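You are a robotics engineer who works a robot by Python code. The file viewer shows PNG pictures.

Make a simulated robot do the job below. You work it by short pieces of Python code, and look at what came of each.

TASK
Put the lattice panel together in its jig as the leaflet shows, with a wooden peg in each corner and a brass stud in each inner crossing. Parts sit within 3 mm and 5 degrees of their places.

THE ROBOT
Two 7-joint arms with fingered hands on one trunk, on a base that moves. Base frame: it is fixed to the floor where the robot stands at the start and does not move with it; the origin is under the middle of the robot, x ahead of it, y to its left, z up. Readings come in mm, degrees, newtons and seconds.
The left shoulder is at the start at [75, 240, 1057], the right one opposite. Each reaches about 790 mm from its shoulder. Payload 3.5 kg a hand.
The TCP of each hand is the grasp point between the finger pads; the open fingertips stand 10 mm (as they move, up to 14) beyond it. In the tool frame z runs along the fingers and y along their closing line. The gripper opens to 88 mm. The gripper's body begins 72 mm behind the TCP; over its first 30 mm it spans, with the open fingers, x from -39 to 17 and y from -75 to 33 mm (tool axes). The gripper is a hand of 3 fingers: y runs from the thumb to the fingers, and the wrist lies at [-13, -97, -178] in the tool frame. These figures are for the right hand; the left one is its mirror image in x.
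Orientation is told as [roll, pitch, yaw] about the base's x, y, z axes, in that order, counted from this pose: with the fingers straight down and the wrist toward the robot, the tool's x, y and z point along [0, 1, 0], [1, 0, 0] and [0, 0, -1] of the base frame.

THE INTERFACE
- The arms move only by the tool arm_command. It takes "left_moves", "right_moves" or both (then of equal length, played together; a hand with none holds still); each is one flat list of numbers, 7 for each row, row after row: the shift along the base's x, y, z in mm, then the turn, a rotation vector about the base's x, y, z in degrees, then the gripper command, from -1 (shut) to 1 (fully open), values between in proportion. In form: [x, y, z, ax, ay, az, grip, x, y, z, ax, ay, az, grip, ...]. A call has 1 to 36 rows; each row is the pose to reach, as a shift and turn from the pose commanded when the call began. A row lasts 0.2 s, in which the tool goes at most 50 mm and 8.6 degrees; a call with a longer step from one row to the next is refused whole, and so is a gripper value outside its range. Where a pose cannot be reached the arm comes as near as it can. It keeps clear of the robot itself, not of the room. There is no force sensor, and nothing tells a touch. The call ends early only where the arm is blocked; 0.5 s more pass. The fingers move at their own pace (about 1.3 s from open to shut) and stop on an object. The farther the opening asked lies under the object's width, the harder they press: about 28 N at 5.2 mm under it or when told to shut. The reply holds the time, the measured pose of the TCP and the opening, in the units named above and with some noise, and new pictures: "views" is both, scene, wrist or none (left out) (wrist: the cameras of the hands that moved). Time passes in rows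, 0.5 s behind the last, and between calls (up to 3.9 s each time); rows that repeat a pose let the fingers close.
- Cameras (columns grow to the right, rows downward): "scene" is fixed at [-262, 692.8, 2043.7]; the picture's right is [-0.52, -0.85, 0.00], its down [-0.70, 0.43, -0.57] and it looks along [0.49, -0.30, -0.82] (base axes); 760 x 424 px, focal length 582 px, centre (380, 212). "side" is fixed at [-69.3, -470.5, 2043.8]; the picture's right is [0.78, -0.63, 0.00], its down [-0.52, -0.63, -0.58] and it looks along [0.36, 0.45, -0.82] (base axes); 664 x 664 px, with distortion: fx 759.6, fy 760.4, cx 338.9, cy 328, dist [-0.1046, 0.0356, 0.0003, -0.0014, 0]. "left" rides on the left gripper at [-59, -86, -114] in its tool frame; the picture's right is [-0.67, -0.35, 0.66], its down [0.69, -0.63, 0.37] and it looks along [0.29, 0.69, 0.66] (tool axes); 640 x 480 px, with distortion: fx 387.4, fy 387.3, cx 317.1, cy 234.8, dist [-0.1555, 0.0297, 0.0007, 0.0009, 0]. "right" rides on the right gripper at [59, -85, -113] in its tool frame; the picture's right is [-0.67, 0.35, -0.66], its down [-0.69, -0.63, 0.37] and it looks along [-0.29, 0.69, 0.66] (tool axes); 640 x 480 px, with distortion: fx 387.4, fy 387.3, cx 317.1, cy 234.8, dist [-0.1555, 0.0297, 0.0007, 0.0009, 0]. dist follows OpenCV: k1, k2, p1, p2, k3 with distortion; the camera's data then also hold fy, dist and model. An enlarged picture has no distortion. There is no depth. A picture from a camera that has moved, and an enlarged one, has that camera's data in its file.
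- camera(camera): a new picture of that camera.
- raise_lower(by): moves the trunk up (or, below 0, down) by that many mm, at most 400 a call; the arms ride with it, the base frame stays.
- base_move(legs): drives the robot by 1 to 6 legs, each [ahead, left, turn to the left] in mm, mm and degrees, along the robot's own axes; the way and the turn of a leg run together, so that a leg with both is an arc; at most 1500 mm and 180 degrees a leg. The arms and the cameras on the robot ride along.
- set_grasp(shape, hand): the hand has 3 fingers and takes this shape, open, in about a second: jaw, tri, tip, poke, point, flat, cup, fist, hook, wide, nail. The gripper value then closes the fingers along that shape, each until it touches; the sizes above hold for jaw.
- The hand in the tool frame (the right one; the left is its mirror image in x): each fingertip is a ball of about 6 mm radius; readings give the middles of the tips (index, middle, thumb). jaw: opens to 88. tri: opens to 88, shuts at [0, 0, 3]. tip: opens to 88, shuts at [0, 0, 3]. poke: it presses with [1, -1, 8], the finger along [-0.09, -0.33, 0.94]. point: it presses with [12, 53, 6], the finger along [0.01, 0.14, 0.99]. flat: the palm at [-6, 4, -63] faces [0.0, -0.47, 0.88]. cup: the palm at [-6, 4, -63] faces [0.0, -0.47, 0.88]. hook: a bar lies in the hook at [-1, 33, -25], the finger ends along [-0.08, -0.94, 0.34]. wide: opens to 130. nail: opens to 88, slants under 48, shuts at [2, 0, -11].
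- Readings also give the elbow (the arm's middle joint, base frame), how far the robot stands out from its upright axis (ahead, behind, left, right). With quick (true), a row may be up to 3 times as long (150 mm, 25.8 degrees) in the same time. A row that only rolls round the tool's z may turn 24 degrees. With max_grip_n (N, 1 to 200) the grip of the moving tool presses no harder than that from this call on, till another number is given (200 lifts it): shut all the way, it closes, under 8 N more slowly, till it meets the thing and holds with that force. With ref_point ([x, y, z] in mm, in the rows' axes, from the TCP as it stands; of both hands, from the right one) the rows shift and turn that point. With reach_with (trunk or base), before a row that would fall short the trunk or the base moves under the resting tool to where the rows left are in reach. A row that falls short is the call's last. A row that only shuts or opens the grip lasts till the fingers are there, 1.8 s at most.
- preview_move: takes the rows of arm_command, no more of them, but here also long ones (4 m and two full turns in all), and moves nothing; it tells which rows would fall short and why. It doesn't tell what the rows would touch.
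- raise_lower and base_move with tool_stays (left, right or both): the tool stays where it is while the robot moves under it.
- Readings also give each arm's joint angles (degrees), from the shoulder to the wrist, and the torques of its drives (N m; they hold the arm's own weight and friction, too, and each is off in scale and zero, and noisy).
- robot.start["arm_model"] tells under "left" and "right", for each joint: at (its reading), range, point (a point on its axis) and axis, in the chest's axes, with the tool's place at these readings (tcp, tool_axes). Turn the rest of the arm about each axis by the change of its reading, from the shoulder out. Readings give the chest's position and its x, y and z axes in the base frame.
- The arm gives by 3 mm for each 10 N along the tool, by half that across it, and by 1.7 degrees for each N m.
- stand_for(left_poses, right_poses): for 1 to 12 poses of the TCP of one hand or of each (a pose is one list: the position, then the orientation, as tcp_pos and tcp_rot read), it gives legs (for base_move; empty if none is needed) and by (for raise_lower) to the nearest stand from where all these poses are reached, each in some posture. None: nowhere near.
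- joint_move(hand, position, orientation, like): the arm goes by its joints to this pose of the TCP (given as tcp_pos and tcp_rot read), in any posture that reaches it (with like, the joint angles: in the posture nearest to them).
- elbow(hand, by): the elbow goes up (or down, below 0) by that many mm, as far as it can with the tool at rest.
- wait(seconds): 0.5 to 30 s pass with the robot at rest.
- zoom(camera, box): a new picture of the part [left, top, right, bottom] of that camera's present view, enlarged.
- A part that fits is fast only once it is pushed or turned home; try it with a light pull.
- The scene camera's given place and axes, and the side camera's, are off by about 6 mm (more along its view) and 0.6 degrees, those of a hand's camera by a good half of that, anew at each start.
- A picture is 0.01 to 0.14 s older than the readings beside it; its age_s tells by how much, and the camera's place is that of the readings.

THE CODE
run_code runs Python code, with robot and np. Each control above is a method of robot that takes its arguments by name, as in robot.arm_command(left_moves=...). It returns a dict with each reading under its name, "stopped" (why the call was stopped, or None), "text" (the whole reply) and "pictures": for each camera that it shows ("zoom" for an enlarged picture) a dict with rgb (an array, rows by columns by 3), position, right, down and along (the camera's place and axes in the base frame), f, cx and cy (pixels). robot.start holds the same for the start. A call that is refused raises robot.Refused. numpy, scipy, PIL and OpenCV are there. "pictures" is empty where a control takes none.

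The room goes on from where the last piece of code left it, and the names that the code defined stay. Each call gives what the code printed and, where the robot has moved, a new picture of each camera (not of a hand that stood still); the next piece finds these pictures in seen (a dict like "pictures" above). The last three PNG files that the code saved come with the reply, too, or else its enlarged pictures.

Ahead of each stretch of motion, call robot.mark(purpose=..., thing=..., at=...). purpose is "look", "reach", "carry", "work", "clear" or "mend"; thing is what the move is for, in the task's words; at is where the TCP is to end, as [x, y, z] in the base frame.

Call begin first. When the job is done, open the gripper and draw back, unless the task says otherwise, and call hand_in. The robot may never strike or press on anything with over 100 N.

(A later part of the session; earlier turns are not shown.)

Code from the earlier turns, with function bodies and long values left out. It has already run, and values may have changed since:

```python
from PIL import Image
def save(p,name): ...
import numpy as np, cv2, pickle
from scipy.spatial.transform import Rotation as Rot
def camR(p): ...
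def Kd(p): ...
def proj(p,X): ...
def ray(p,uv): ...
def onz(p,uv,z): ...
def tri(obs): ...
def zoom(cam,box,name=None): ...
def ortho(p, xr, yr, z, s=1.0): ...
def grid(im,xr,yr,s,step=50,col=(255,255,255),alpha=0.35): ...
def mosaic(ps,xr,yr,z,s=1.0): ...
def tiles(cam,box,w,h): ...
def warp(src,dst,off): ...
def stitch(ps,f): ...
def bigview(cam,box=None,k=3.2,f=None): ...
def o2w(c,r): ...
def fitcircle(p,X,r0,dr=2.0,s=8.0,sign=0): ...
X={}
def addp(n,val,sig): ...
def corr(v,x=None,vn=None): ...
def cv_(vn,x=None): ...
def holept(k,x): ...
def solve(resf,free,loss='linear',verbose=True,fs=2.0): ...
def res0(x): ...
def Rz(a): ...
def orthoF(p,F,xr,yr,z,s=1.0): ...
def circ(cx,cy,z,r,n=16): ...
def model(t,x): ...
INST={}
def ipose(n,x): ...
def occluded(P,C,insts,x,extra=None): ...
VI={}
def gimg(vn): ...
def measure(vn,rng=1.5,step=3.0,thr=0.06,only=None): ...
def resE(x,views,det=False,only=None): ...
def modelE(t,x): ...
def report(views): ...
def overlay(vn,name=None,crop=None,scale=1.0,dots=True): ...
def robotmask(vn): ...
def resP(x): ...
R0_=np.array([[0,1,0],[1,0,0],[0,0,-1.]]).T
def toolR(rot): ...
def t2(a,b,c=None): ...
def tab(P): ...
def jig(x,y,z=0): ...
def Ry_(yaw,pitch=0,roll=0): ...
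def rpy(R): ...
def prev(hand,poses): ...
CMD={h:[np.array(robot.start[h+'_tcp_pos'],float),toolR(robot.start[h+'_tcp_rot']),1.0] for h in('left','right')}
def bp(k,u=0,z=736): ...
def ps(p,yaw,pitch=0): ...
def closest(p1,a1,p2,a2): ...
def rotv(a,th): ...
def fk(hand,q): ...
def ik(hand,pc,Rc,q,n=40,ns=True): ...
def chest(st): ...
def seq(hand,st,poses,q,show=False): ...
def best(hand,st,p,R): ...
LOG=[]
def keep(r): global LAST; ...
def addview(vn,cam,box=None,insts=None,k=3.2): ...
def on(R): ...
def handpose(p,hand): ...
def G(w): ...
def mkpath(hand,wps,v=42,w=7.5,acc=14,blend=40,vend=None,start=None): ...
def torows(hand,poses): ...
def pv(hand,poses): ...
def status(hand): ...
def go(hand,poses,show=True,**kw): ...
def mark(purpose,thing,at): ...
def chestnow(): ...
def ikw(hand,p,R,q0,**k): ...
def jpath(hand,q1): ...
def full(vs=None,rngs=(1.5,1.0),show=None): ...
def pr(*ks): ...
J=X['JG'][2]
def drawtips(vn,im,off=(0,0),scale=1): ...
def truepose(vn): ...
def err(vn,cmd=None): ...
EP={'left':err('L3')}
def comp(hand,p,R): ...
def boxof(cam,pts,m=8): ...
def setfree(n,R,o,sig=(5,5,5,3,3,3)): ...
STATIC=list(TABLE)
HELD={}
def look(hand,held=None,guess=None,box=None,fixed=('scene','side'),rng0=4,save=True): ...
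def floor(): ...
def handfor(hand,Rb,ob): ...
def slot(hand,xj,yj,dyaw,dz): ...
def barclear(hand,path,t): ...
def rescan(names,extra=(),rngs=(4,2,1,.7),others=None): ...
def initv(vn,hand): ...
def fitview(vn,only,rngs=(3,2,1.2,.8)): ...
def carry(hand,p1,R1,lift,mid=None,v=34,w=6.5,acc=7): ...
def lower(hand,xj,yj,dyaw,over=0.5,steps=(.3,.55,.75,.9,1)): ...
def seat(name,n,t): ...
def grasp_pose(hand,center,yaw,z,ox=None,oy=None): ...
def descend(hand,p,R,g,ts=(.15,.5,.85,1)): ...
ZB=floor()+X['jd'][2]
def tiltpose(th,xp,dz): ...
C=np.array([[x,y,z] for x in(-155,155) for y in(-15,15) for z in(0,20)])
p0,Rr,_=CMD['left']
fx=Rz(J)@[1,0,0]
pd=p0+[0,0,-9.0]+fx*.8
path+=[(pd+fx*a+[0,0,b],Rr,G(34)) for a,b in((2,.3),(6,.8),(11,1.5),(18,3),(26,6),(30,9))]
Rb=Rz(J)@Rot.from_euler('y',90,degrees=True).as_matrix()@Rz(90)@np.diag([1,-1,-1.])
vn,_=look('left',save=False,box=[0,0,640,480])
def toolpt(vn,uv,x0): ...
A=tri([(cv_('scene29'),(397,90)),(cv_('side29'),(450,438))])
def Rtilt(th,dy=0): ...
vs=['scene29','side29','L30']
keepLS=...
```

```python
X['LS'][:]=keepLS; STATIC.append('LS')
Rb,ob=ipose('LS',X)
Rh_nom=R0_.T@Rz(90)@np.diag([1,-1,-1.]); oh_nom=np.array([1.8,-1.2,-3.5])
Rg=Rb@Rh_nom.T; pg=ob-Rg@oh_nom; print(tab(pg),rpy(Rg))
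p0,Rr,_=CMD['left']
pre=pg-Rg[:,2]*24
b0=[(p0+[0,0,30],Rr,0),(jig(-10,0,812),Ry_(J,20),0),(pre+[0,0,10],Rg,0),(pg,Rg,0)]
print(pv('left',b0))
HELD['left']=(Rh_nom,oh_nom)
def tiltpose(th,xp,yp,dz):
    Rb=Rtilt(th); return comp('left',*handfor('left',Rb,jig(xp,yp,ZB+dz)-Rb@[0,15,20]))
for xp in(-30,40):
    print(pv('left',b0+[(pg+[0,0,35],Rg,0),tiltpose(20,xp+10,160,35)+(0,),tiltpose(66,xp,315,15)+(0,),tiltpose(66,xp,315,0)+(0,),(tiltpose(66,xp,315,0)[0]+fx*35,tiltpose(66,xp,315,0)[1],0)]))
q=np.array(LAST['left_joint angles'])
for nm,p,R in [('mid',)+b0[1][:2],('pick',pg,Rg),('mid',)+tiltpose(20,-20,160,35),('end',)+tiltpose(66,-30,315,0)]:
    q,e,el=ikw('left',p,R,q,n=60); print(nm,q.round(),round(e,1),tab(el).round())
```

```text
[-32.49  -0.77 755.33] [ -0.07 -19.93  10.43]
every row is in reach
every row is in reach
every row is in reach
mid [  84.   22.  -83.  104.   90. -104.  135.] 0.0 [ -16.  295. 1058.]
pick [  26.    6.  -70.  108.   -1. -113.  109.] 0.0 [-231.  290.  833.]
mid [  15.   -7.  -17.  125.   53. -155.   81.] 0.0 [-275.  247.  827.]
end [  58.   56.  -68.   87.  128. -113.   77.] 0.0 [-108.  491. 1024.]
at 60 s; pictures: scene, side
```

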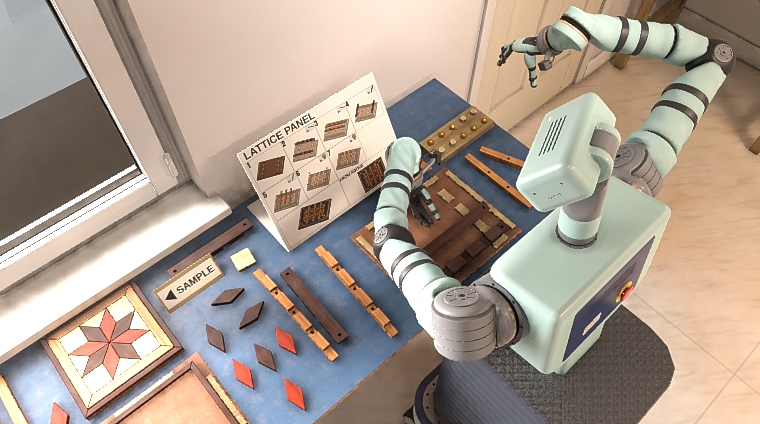

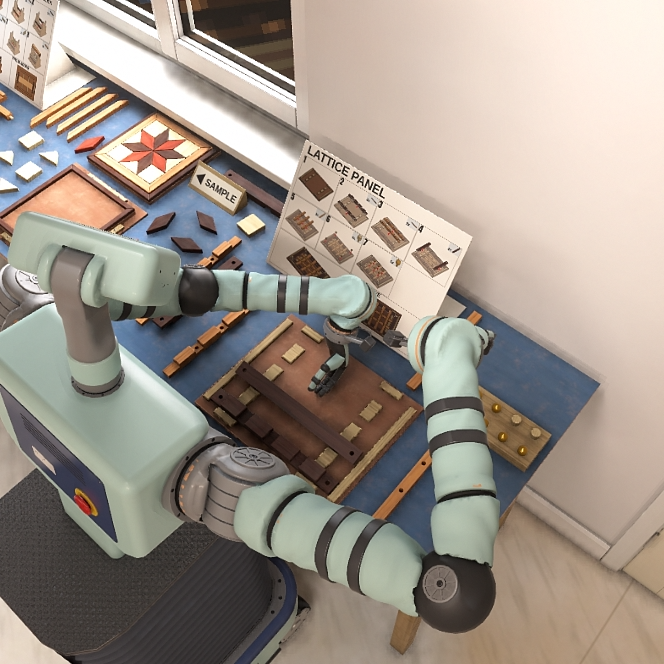

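```python
EP['left']=(np.array([-.3,-1.2,0]),np.array([0,0,0]))
pp,Rp=comp('left',pre,Rg)
path=mkpath('left',[(p0+[0,0,25],Rr,G(42),15),(jig(-15,0,800),Ry_(J,15),G(42),60),(pp+[0,0,6],Rp,G(42),15),(pp,Rp,G(42))],acc=10)
path=[(p,R,G(42) if i>1 else G(34)) for i,(p,R,g) in enumerate(path)]
print(len(path),pv('left',path))
mark('mend','fallen dark long rail',pg)
go('left',path)
vn,_=look('left',save=False); overlay(vn,'a.png',scale=.6,dots=False);
```

```text
16 every row is in reach
NOTE ["left joints allow a turn about the tool's z of: [150.0, -30.0]"]
t 64.1 left stopped None | cmd [312.15 131.29 777.89] [ -0.07 -19.93  10.43] 
 cam-tcp - cmd [ 0.27 -0.84  0.34] [-0.1   0.01 -0.09] | read - cmd [-1.05 -0.69 -0.09] [-0.02 -0.07 -0.04]
 width 42.9 tips [[-4.4, 26.8, 2.9], [9.6, 27.7, 3.2], [-0.2, -27.8, 2.2]] q [50.3, 10.7, -85.8, 113.1, 37.3, -142.0, 148.2] elbow [180.8, 406.7, 891.9] chest [-19.4, 126.8, 1126.2]
L31 hand err [ 0.38 -0.38  1.09] [-0.01 -0.   -0.1 ] v [-0.67 -0.19 -0.02  0.01 -0.06  0.08]
L31 CD1:39/0.17 LL2:14/0.22 CD2:33/0.56 CL3:196/0.11 JG:261/0.33 LL1:52/0.26 JD2:36/0.12 LS:240/0.19
at 64 s; pictures: scene, left, side, a.png
```

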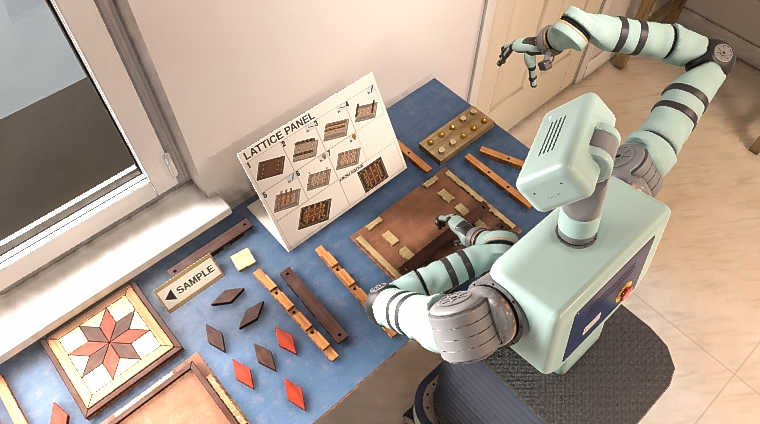

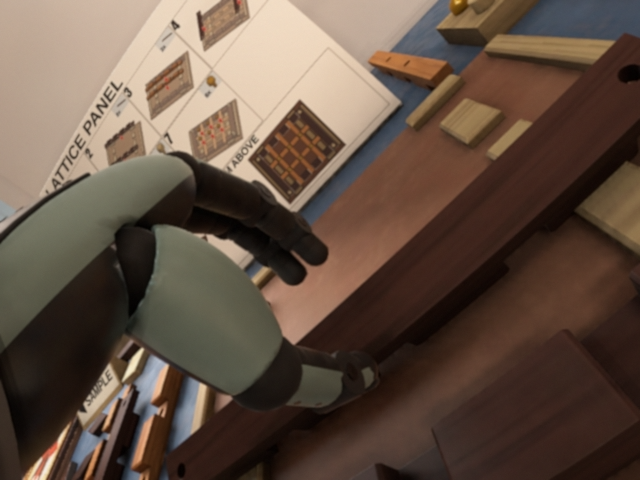

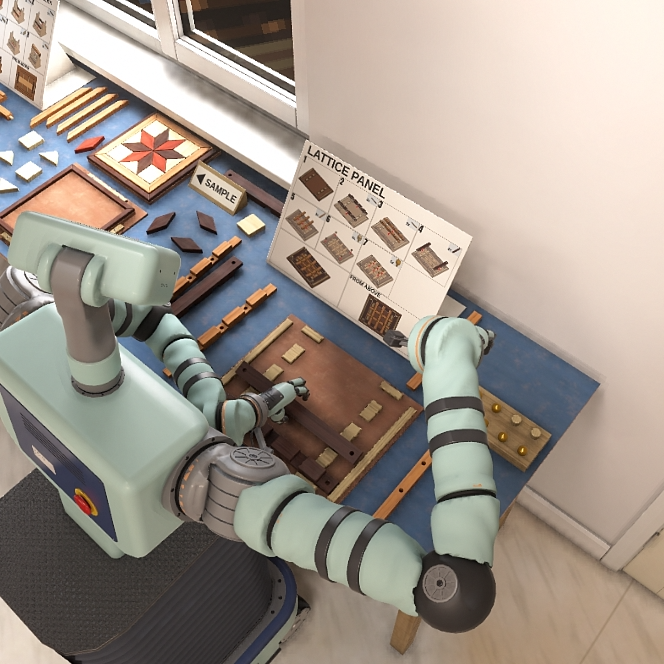

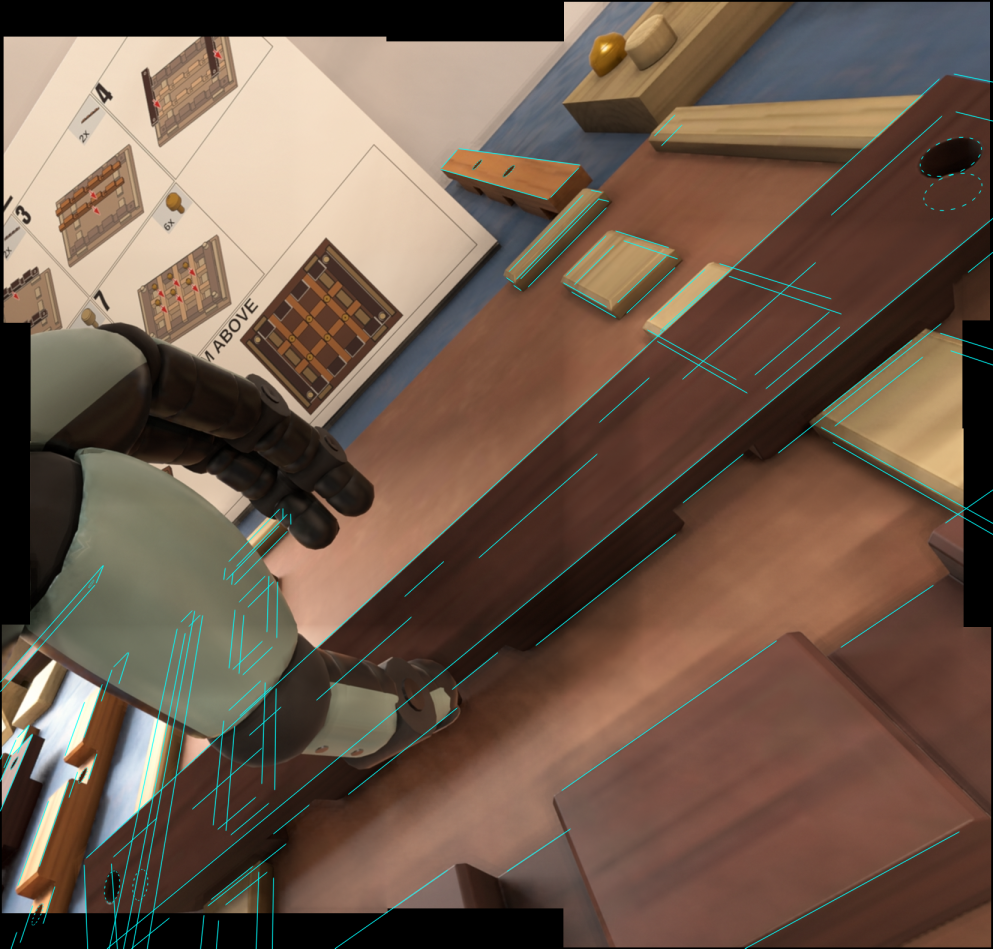

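```python
p,R=comp('left',pg,Rg); p0,Rr,_=CMD['left']
path=[(p0+(p-p0)*t,R,G(42)) for t in(.15,.5,.85,1)]+[(p,R,-1.0)]+[(p+[0,0,d],R,-1.0) for d in(2,8,15,20)]
go('left',path,max_grip_n=9)
STATIC.remove('LS')
vn,n=look('left','LU',rng0=4,save=False)
p0,Rr,_=CMD['left']
p1,R1=tiltpose(66,-30,315,9); pm,Rm=tiltpose(20,-15,150,32)
path=mkpath('left',[(p0+[0,0,14],Rr,-1,12),(pm,Rm,-1,90),(p1+[0,0,22],R1,-1,15),(p1,R1,-1)],v=32,w=6.5,acc=7)
print(len(path),pv('left',path))
Rh,oh=HELD['left']
for p,R,g in path: print(tab(p).round(),rpy(R).round(),((C@Rh.T+oh)@R.T+p)[:,2].min().round(),((p+R@[0,38,-24])[2]-7.4).round())
```

```text
NOTE ["left joints allow a turn about the tool's z of: [150.0, -30.0]"]
t 67.1 left stopped None | cmd [319.53 131.93 774.24] [ -0.06 -19.93  10.52] 
 cam-tcp - cmd [-0.45 -1.46  0.78] [ 0.06  0.02 -0.25] | read - cmd [0.27 1.17 0.56] [-0.04  0.02 -0.04]
 width 27.0 tips [[-5.1, 17.2, 3.0], [9.2, 18.6, 3.3], [0.1, -20.0, 1.9]] q [49.7, 10.9, -84.7, 111.8, 34.3, -138.2, 144.7] elbow [178.9, 402.9, 891.2] chest [-19.3, 126.9, 1126.3]
L32 hand err [ 0.84 -0.28 -0.2 ] [-0.05  0.05 -0.2 ] v [-0.24  0.35  1.98 -0.06  0.05 -0.1 ]
 joint: hand err [ 0.53 -0.22 -0.05] [-0.07  0.06 -0.21]
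LU_32 [317.52 133.2  776.48 162.39   1.86 100.38] in jig [-34.54   1.3  776.48] yaw-J 89.87 | in hand [ 1.91 -1.32 -2.91] [  90.67    1.62 -177.75]
L32 CD1:11/0.22 LL2:9/0.13 CD2:37/0.28 CL3:195/0.07 JG:164/0.38 LL1:49/0.07 JD2:22/0.15 LU_32:237/0.10
scene32 LU_32:253/0.19
side32 LU_32:269/0.19
18 every row is in reach
[-33.  -0. 780.] [ -0. -20.  11.] 753.0 808.0
[-32.   7. 788.] [  0. -18.  10.] 763.0 816.0
[-31.  22. 789.] [  0. -14.  10.] 765.0 814.0
[-30.  43. 790.] [ 0. -9. 10.] 768.0 812.0
[-28.  68. 791.] [ 1. -3. 10.] 771.0 809.0
[-26.  93. 792.] [ 1.  4. 10.] 772.0 806.0
[-25. 118. 793.] [ 1. 10. 10.] 772.0 802.0
[-24. 142. 793.] [ 1. 17. 10.] 772.0 798.0
[-23. 167. 793.] [ 1. 23. 10.] 772.0 793.0
[-22. 190. 793.] [ 1. 29. 10.] 772.0 788.0
[-22. 213. 793.] [ 1. 36. 10.] 771.0 783.0
[-21. 236. 793.] [ 1. 42. 10.] 771.0 778.0
[-21. 259. 793.] [ 1. 49. 10.] 771.0 773.0
[-21. 282. 792.] [ 1. 55. 10.] 771.0 768.0
[-21. 300. 792.] [ 1. 60.  9.] 772.0 764.0
[-20. 312. 785.] [ 0. 63.  9.] 766.0 755.0
[-20. 313. 774.] [ 0. 64.  9.] 755.0 743.0
[-20. 313. 770.] [ 0. 64.  9.] 750.0 739.0
at 67 s; pictures: scene, left, side, 601_zoom.png, 602_zoom.png, 603_zoom.png
```

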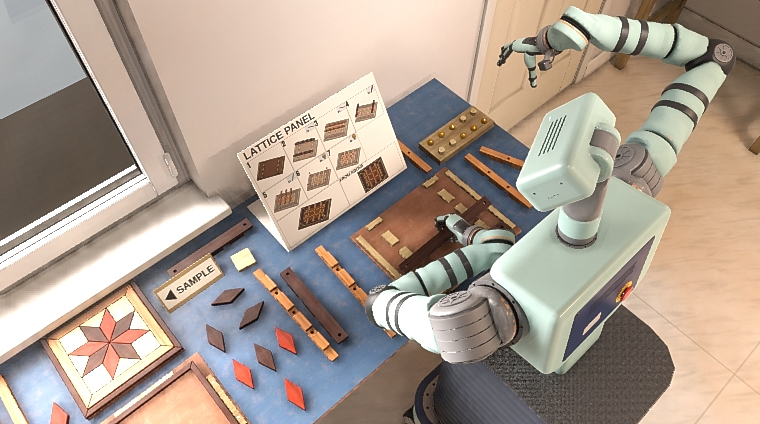

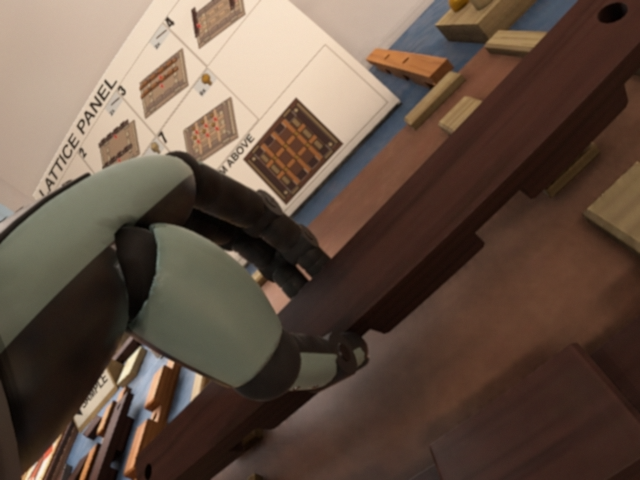

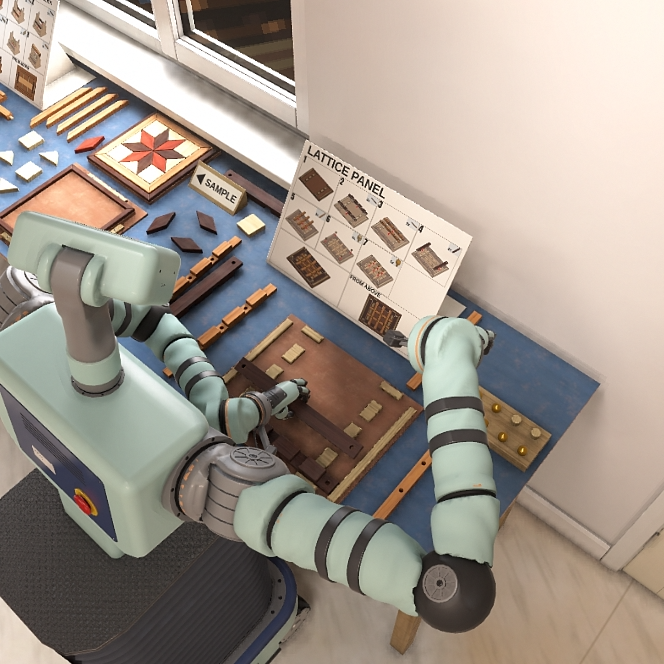

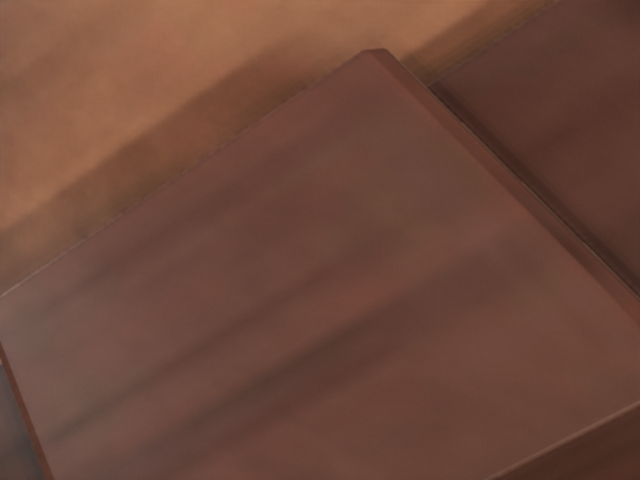

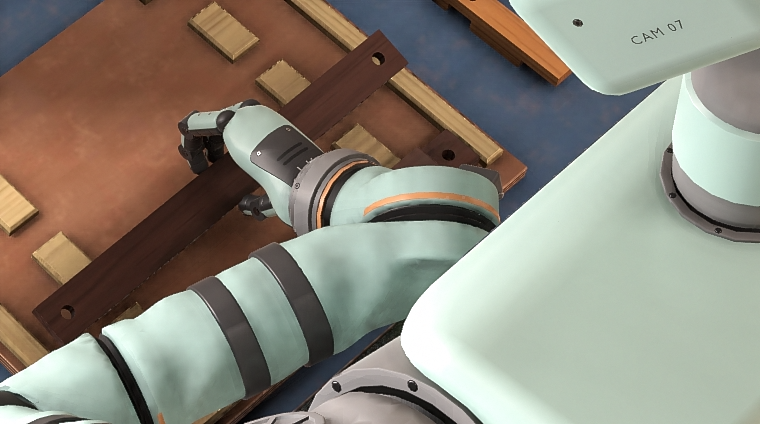

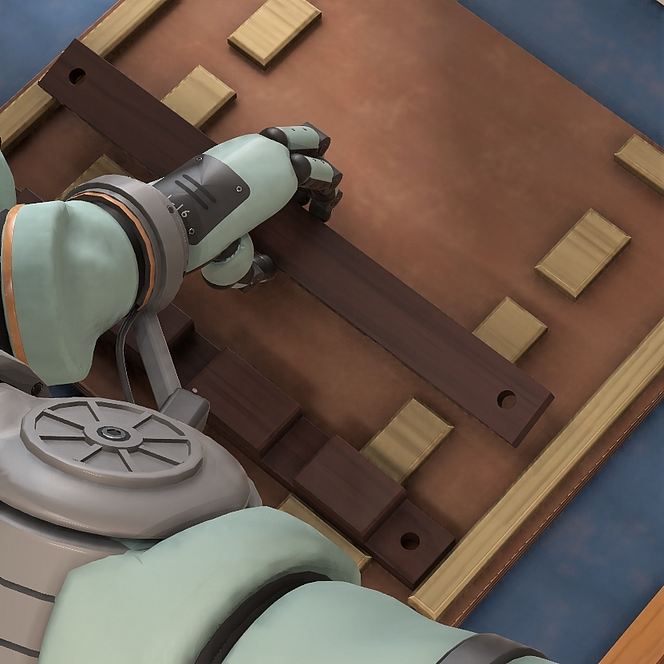

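```python
mark('mend','fallen dark long rail',tiltpose(66,-30,315,0)[0])
go('left',path)
vn,n=look('left','LU',rng0=5,box=[0,0,640,480])
Rb,ob=ipose(n,X); print([tab(ob+Rb@[u,15,20]) for u in(-103,103)],np.degrees(np.arccos(-Rb[2,2])),ZB,X['zt']+X['T'])
```

```text
NOTE ["left joints allow a turn about the tool's z of: [70.0, -80.0]"]
t 71.0 left stopped None | cmd [274.5  442.71 769.83] [ 0.39 63.69  9.32] 
 cam-tcp - cmd [ 0.65 -0.9   1.57] [ 0.02 -0.13  0.01] | read - cmd [ 1.5  -1.41  1.97] [ 0.02 -0.08  0.07]
 width 26.1 tips [[-5.1, 17.2, 3.0], [9.2, 18.6, 3.3], [1.1, -20.5, 2.0]] q [47.3, 52.1, -48.6, 91.8, 127.3, -130.9, 89.4] elbow [129.6, 597.8, 982.5] chest [-18.7, 127.6, 1126.3]
L33 hand err [-1.1  -1.26  1.72] [-0.13 -0.2   0.11] v [ 1.07  1.5   0.28  0.15  0.11 -0.06]
 joint: hand err [-0.91 -1.23  1.77] [-0.13 -0.11  0.12]
LU_33 [ 274.99  443.47  773.59 -114.42    0.9   100.48] in jig [-19.78 314.11 773.59] yaw-J 89.97 | in hand [ 1.74 -1.02 -2.4 ] [  89.79    1.65 -178.03]
L33 CD1:19/0.10 LL2:29/0.06 JG:27/0.21 LL1:130/0.05 LU_33:252/0.09
scene33 LU_33:231/0.44
side33 LU_33:196/0.35
[array([-31.84, 210.79, 753.28]), array([-31.74, 416.76, 750.05])] 65.58733730255423 741.4198830038748 [741.71]
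at 71 s; pictures: scene, left, side, a.png, b.png, c.png
```

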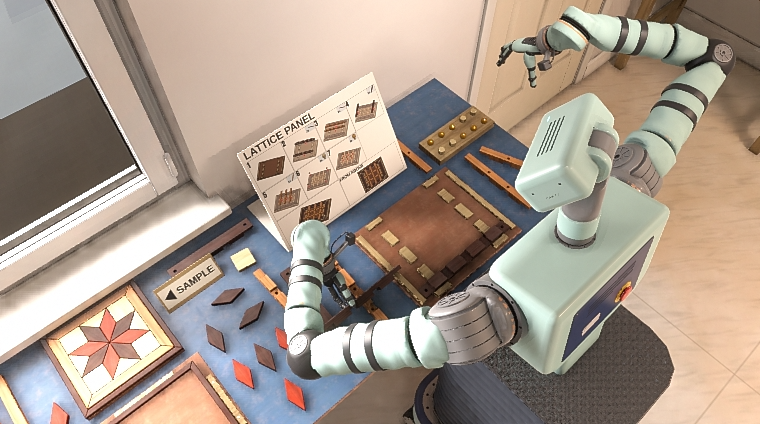

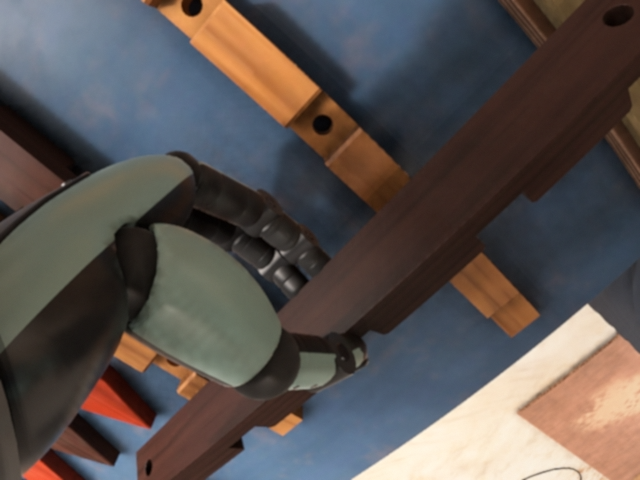

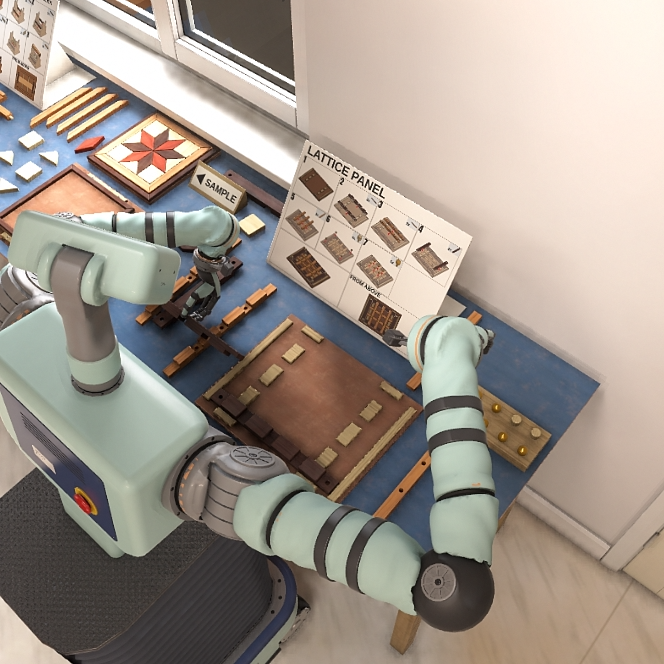

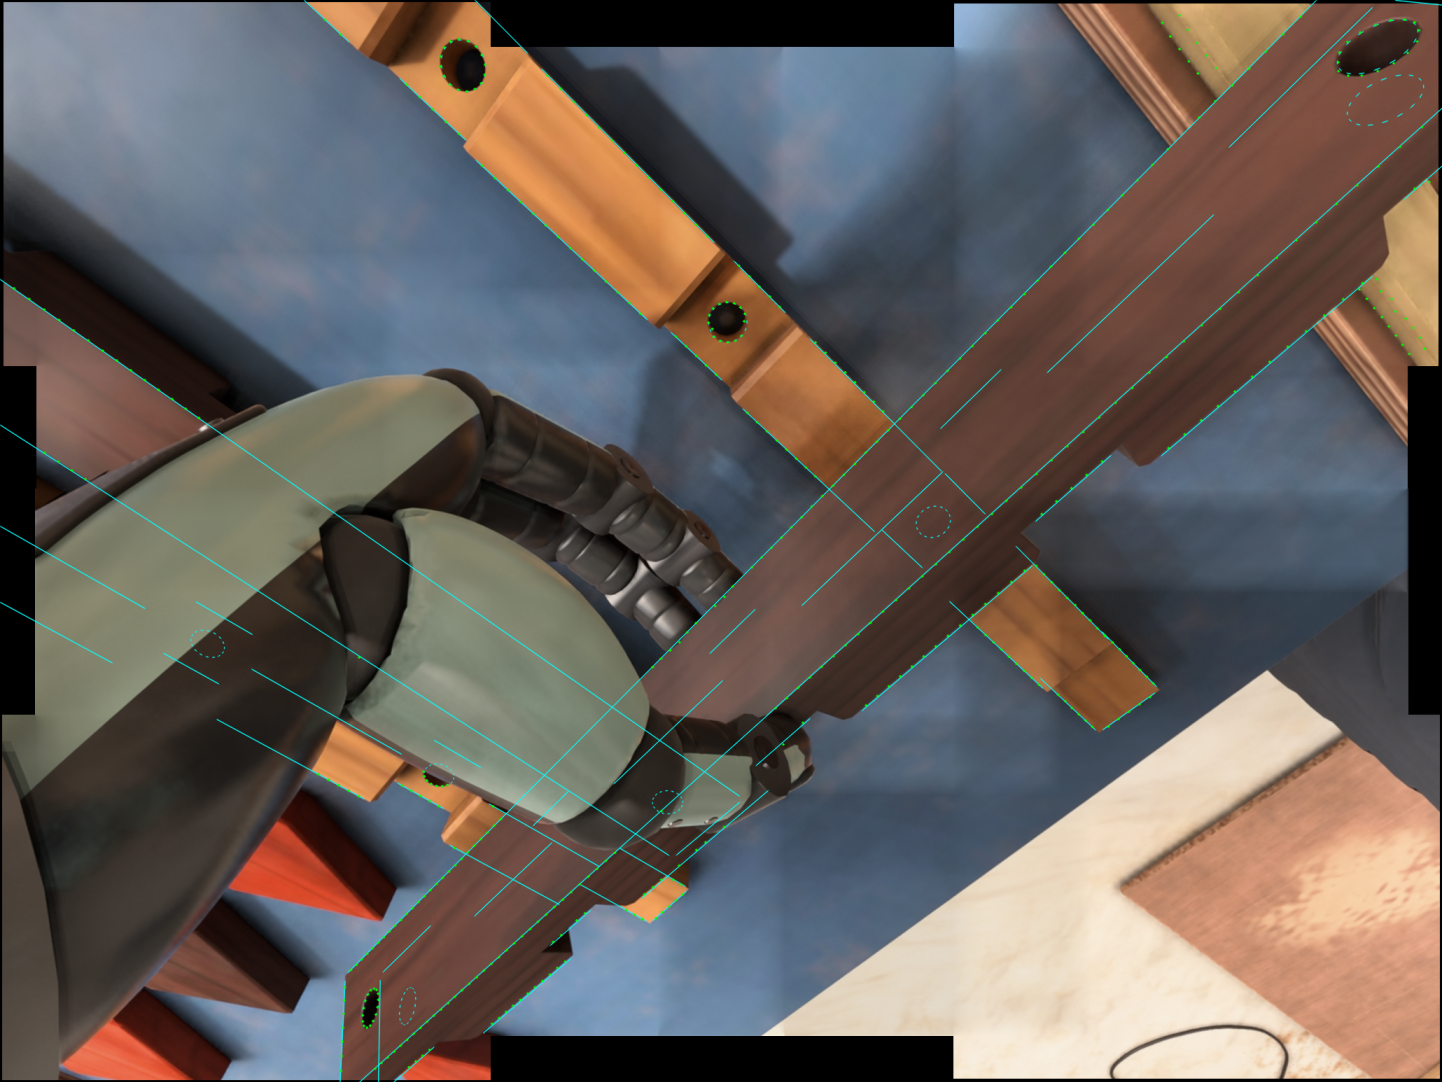

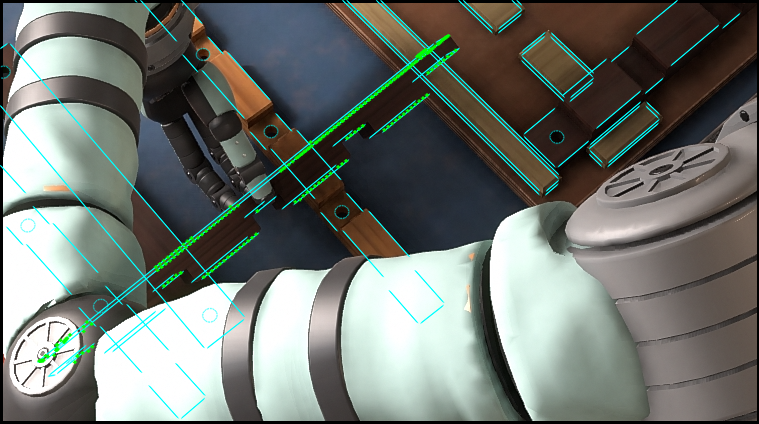

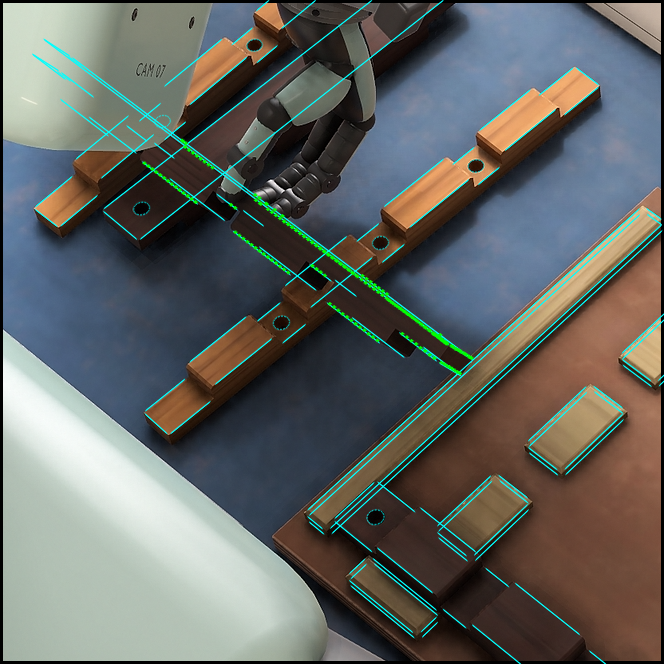

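```python
p0,Rr,_=CMD['left']
pd,Rd=tiltpose(68,-30,315,0.1)
path=descend('left',pd,Rd,-1.0,ts=(.25,.6,.88,1))+[(pd,Rd,G(36))]
path+=[(pd+fx*a+[0,0,b],Rd,G(36)) for a,b in((2,0),(6,0),(12,0),(19,.5),(26,3),(30,8))]
print(pv('left',path))
go('left',path)
Rb=Rtilt(90); setfree('LS',Rb,jig(-30,315,ZB)-Rb@[0,15,20])
vn,_=look('left',save=False,box=[0,0,640,480]); overlay(vn,'a.png',scale=.5,dots=False)
zoom('side',[160,290,260,390],'b.png');
```

```text
every row is in reach
NOTE ["left joints allow a turn about the tool's z of: [70.0, -70.0]"]
t 74.5 left stopped None | cmd [306.41 449.56 767.21] [ 2.5  66.1  11.25] 
 cam-tcp - cmd [-0.73 -0.83 -0.13] [-0.15 -0.05  0.13] | read - cmd [ 0.29 -0.06  0.29] [-0.16 -0.04  0.21]
 width 35.7 tips [[-5.3, 24.0, 2.2], [9.5, 24.0, 2.5], [0.1, -24.9, 3.4]] q [52.0, 46.9, -50.0, 79.0, 129.1, -135.1, 86.3] elbow [160.2, 576.2, 982.9] chest [-18.3, 127.5, 1128.1]
L34 hand err [-2.5  -1.27 -0.41] [-0.24 -0.09  0.07] v [1.44 1.06 0.75 0.08 0.01 0.08]
L34 CD1:36/0.08 LL2:61/0.02 JG:37/0.10 LL1:146/0.06
at 74 s; pictures: scene, left, side, a.png, b.png
```

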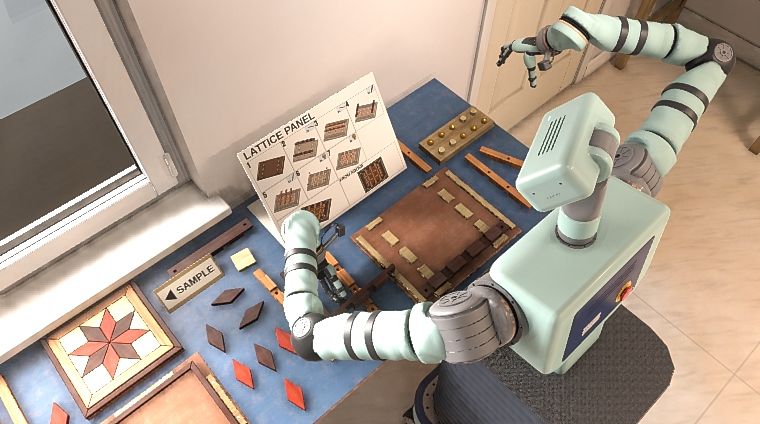

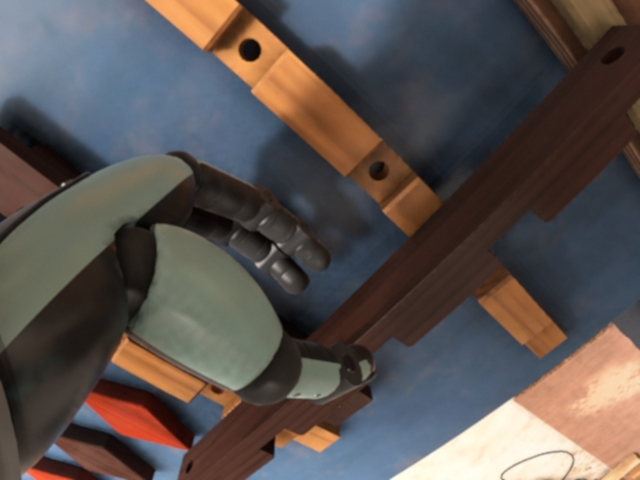

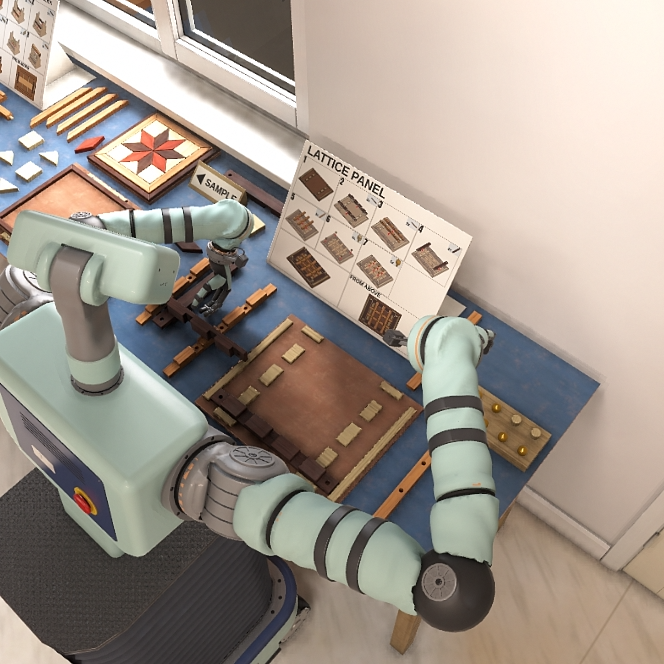

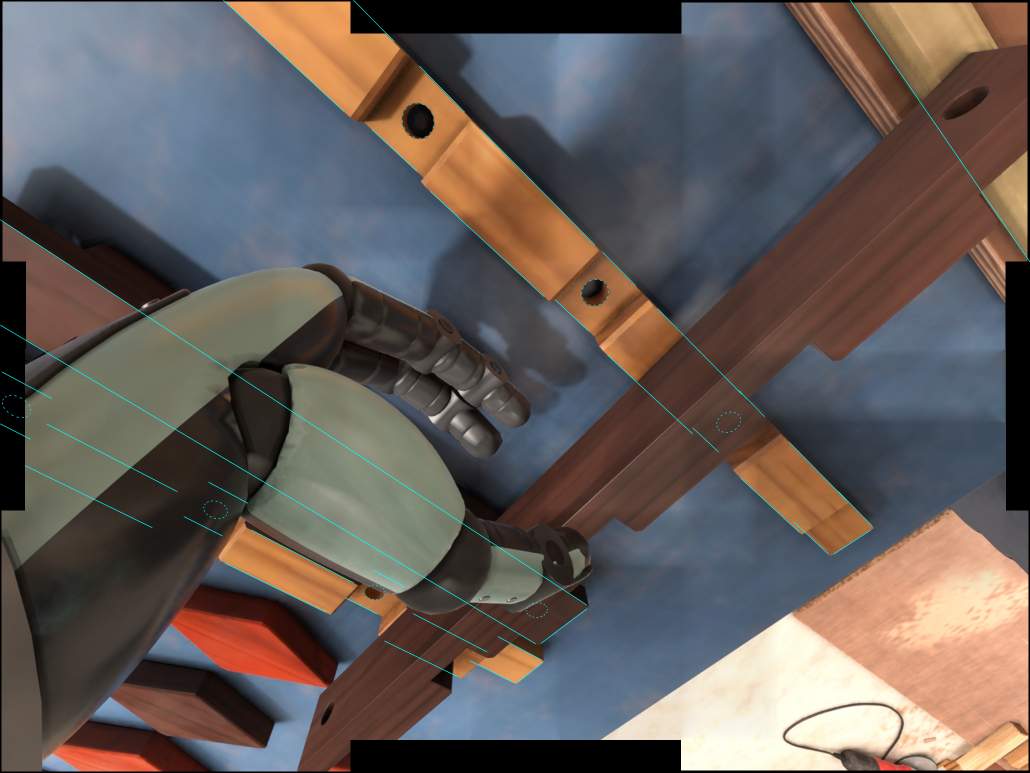

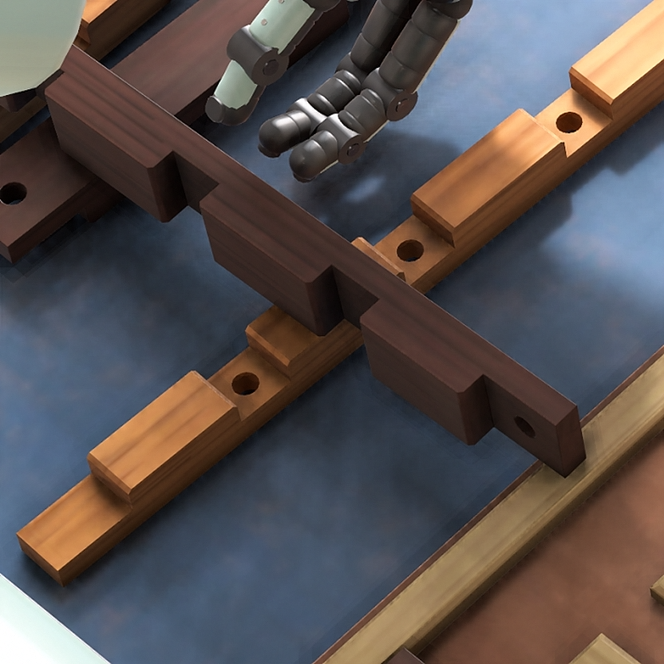

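```python
VI[vn]=STATIC+['LS']
vs=rescan(['LS'],rngs=(4,2.5,1.5))+[vn]
for rng in(2.5,1.2,.7):
    for v in vs: measure(v,rng,only=['LS'])
    solve(lambda x:resE(x,vs,only=['LS']),['LS'],'cauchy',False,fs=2*max(1,rng))
print(X['LS'],tab(X['LS'][:3])); report(vs); STATIC.append('LS')
Rb,ob=ipose('LS',X); ys=X['LS'][5]-90; Rv=Ry_(ys); fwd=Rz(ys)@[1,0,0]
piv=ob+Rb@[-21,15,0]
TH=np.array([0,-38,2.2])
def thumbat(dx,dz): return piv+fwd*dx+[0,0,dz]-Rv@TH
EP['left']=(np.array([-.3,-1.2,0]),np.zeros(3))
p0,Rr,_=CMD['left']
pa,Ra=comp('left',thumbat(-30,25.5),Rv)
path=mkpath('left',[(p0+[0,0,35]+fx*6,Rr,G(50),20),(jig(10,300,812),Ry_(J,25),G(64),60),(pa+[0,0,28],Ra,G(64),16),(pa,Ra,G(64))],acc=9)
print(len(path),pv('left',path)); print([(tab(p+R@TH).round(),round((p+R@[0,48,-24])[2]-7.4)) for p,R,g in path])
```

```text
LS [289.19 443.67 751.18 -90.44   5.27  99.81] moved [ 4.75 -2.46 -5.24 -0.44  5.27 -0.7 ] jig [ -5.78 311.72 751.18]
scene35 LS:173/0.27
side35 LS:194/0.26
[289.17 443.45 751.34 -90.4    5.34  99.81] [ -5.83 311.52 751.34]
scene35 LS:172/0.32
side35 LS:197/0.21
L34 CD1:36/0.08 LL2:61/0.02 JG:37/0.10 LL1:146/0.06 LS:71/0.35
15 every row is in reach
[(array([ -4., 314., 807.]), 732), (array([ -2., 314., 821.]), 745), (array([ -2., 313., 836.]), 763), (array([ -6., 311., 835.]), 769), (array([-10., 309., 834.]), 776), (array([-15., 307., 832.]), 784), (array([-19., 304., 830.]), 792), (array([-23., 302., 827.]), 800), (array([-27., 299., 821.]), 805), (array([-30., 296., 813.]), 808), (array([-33., 294., 804.]), 809), (array([-35., 292., 797.]), 810), (array([-35., 291., 782.]), 801), (array([-35., 291., 769.]), 788), (array([-35., 291., 764.]), 783)]
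at 74 s; pictures: scene, side, 648_zoom.png, 649_zoom.png
```

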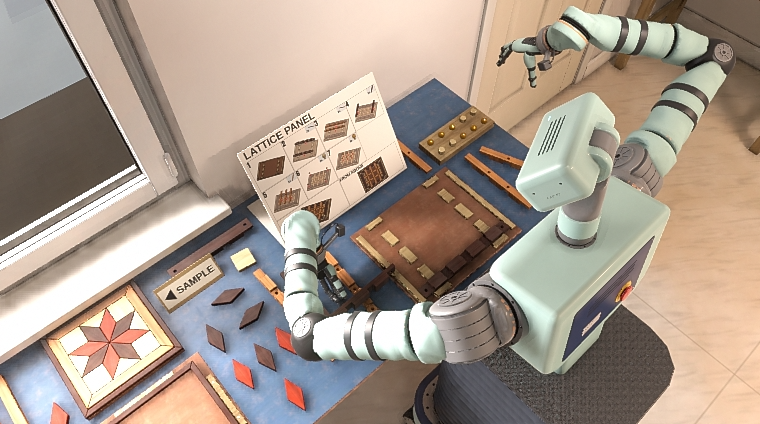

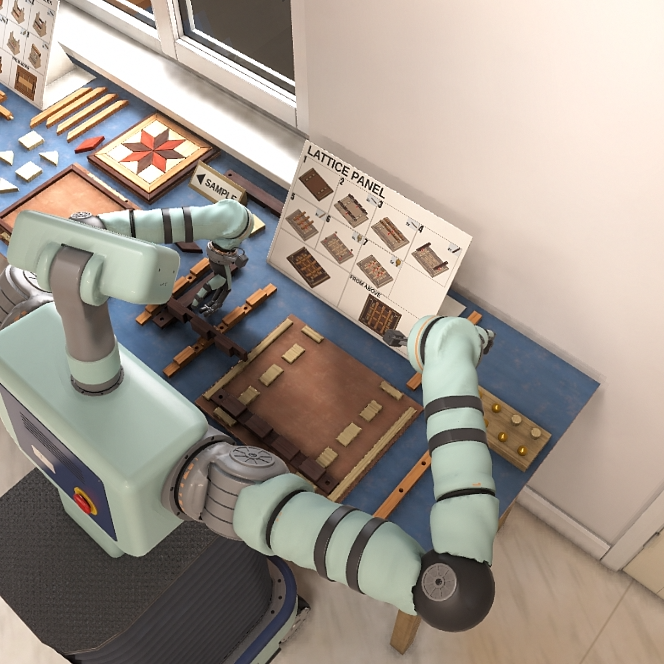

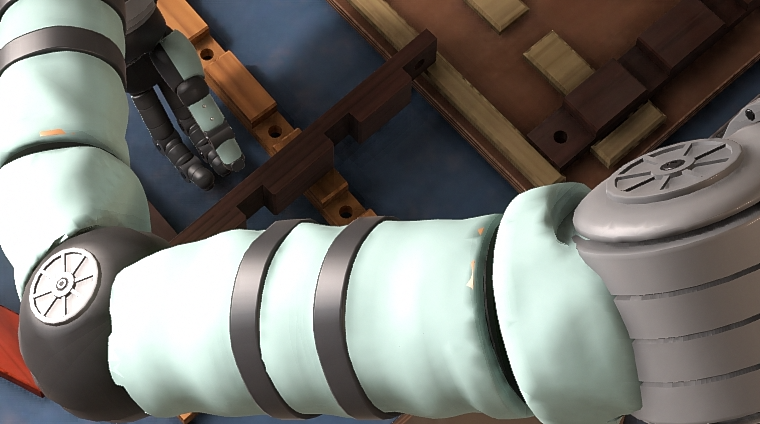

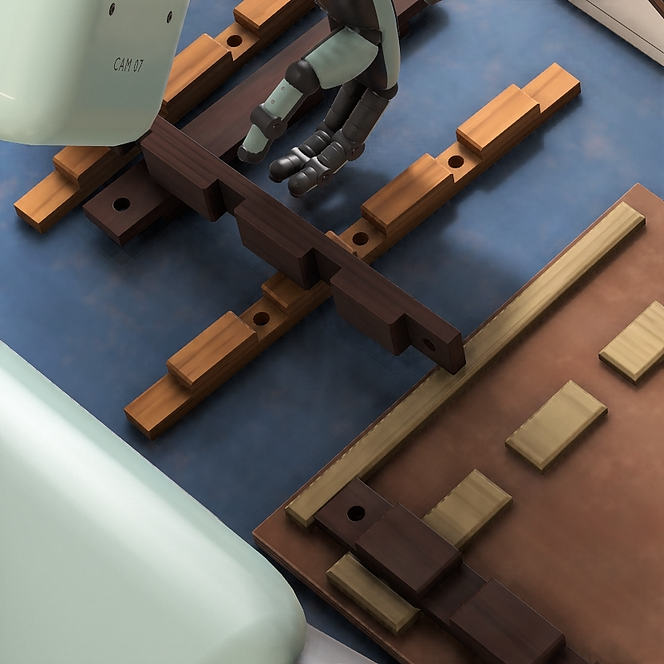

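```python
H=onz(cv_('L34'),np.array([[965,103],[327,713]])/.5,756.6); print([tab(h) for h in H],np.linalg.norm(H[1]-H[0]))
yy=np.degrees(np.arctan2(*(H[1]-H[0])[1::-1]))
setfree('LS',Rtilt(90,yy-90-J),H.mean(0),(3,3,.3,.3,.2,2))
for rng in(2,1.2,.7):
    for v in vs: measure(v,rng,only=['LS'])
    solve(lambda x:resE(x,vs,only=['LS']),['LS'],'cauchy',False,fs=2*max(1,rng))
print(X['LS'],tab(X['LS'][:3])); report(vs)
overlay('L34','a.png',scale=.5,dots=False);overlay(vs[1],'b.png',dots=False)
Rb,ob=ipose('LS',X); ys=X['LS'][5]-90; Rv=Ry_(ys); fwd=Rz(ys)@[1,0,0]
piv=ob+Rb@[-21,15,0]; print(tab(piv))
pa,Ra=comp('left',thumbat(-30,25.5),Rv)
path=mkpath('left',[(p0+[0,0,35]+fx*6,Rr,G(50),20),(jig(10,300,812),Ry_(J,25),G(64),60),(pa+[0,0,28],Ra,G(64),16),(pa,Ra,G(64))],acc=9)
print(len(path),pv('left',path))
```

```text
[array([ -4.97, 176.65, 756.6 ]), array([-11.99, 456.99, 756.6 ])] 280.42279738430403
[285.72 448.18 756.63 -89.5    0.07 102.01] [ -8.37 316.8  756.63]
scene35 LS:199/0.23
side35 LS:206/0.22
L34 CD1:36/0.08 LL2:61/0.02 JG:37/0.10 LL1:146/0.06 LS:268/0.09
[ -7.95 295.78 741.66]
15 every row is in reach
at 74 s; pictures: scene, side, a.png, b.png
```

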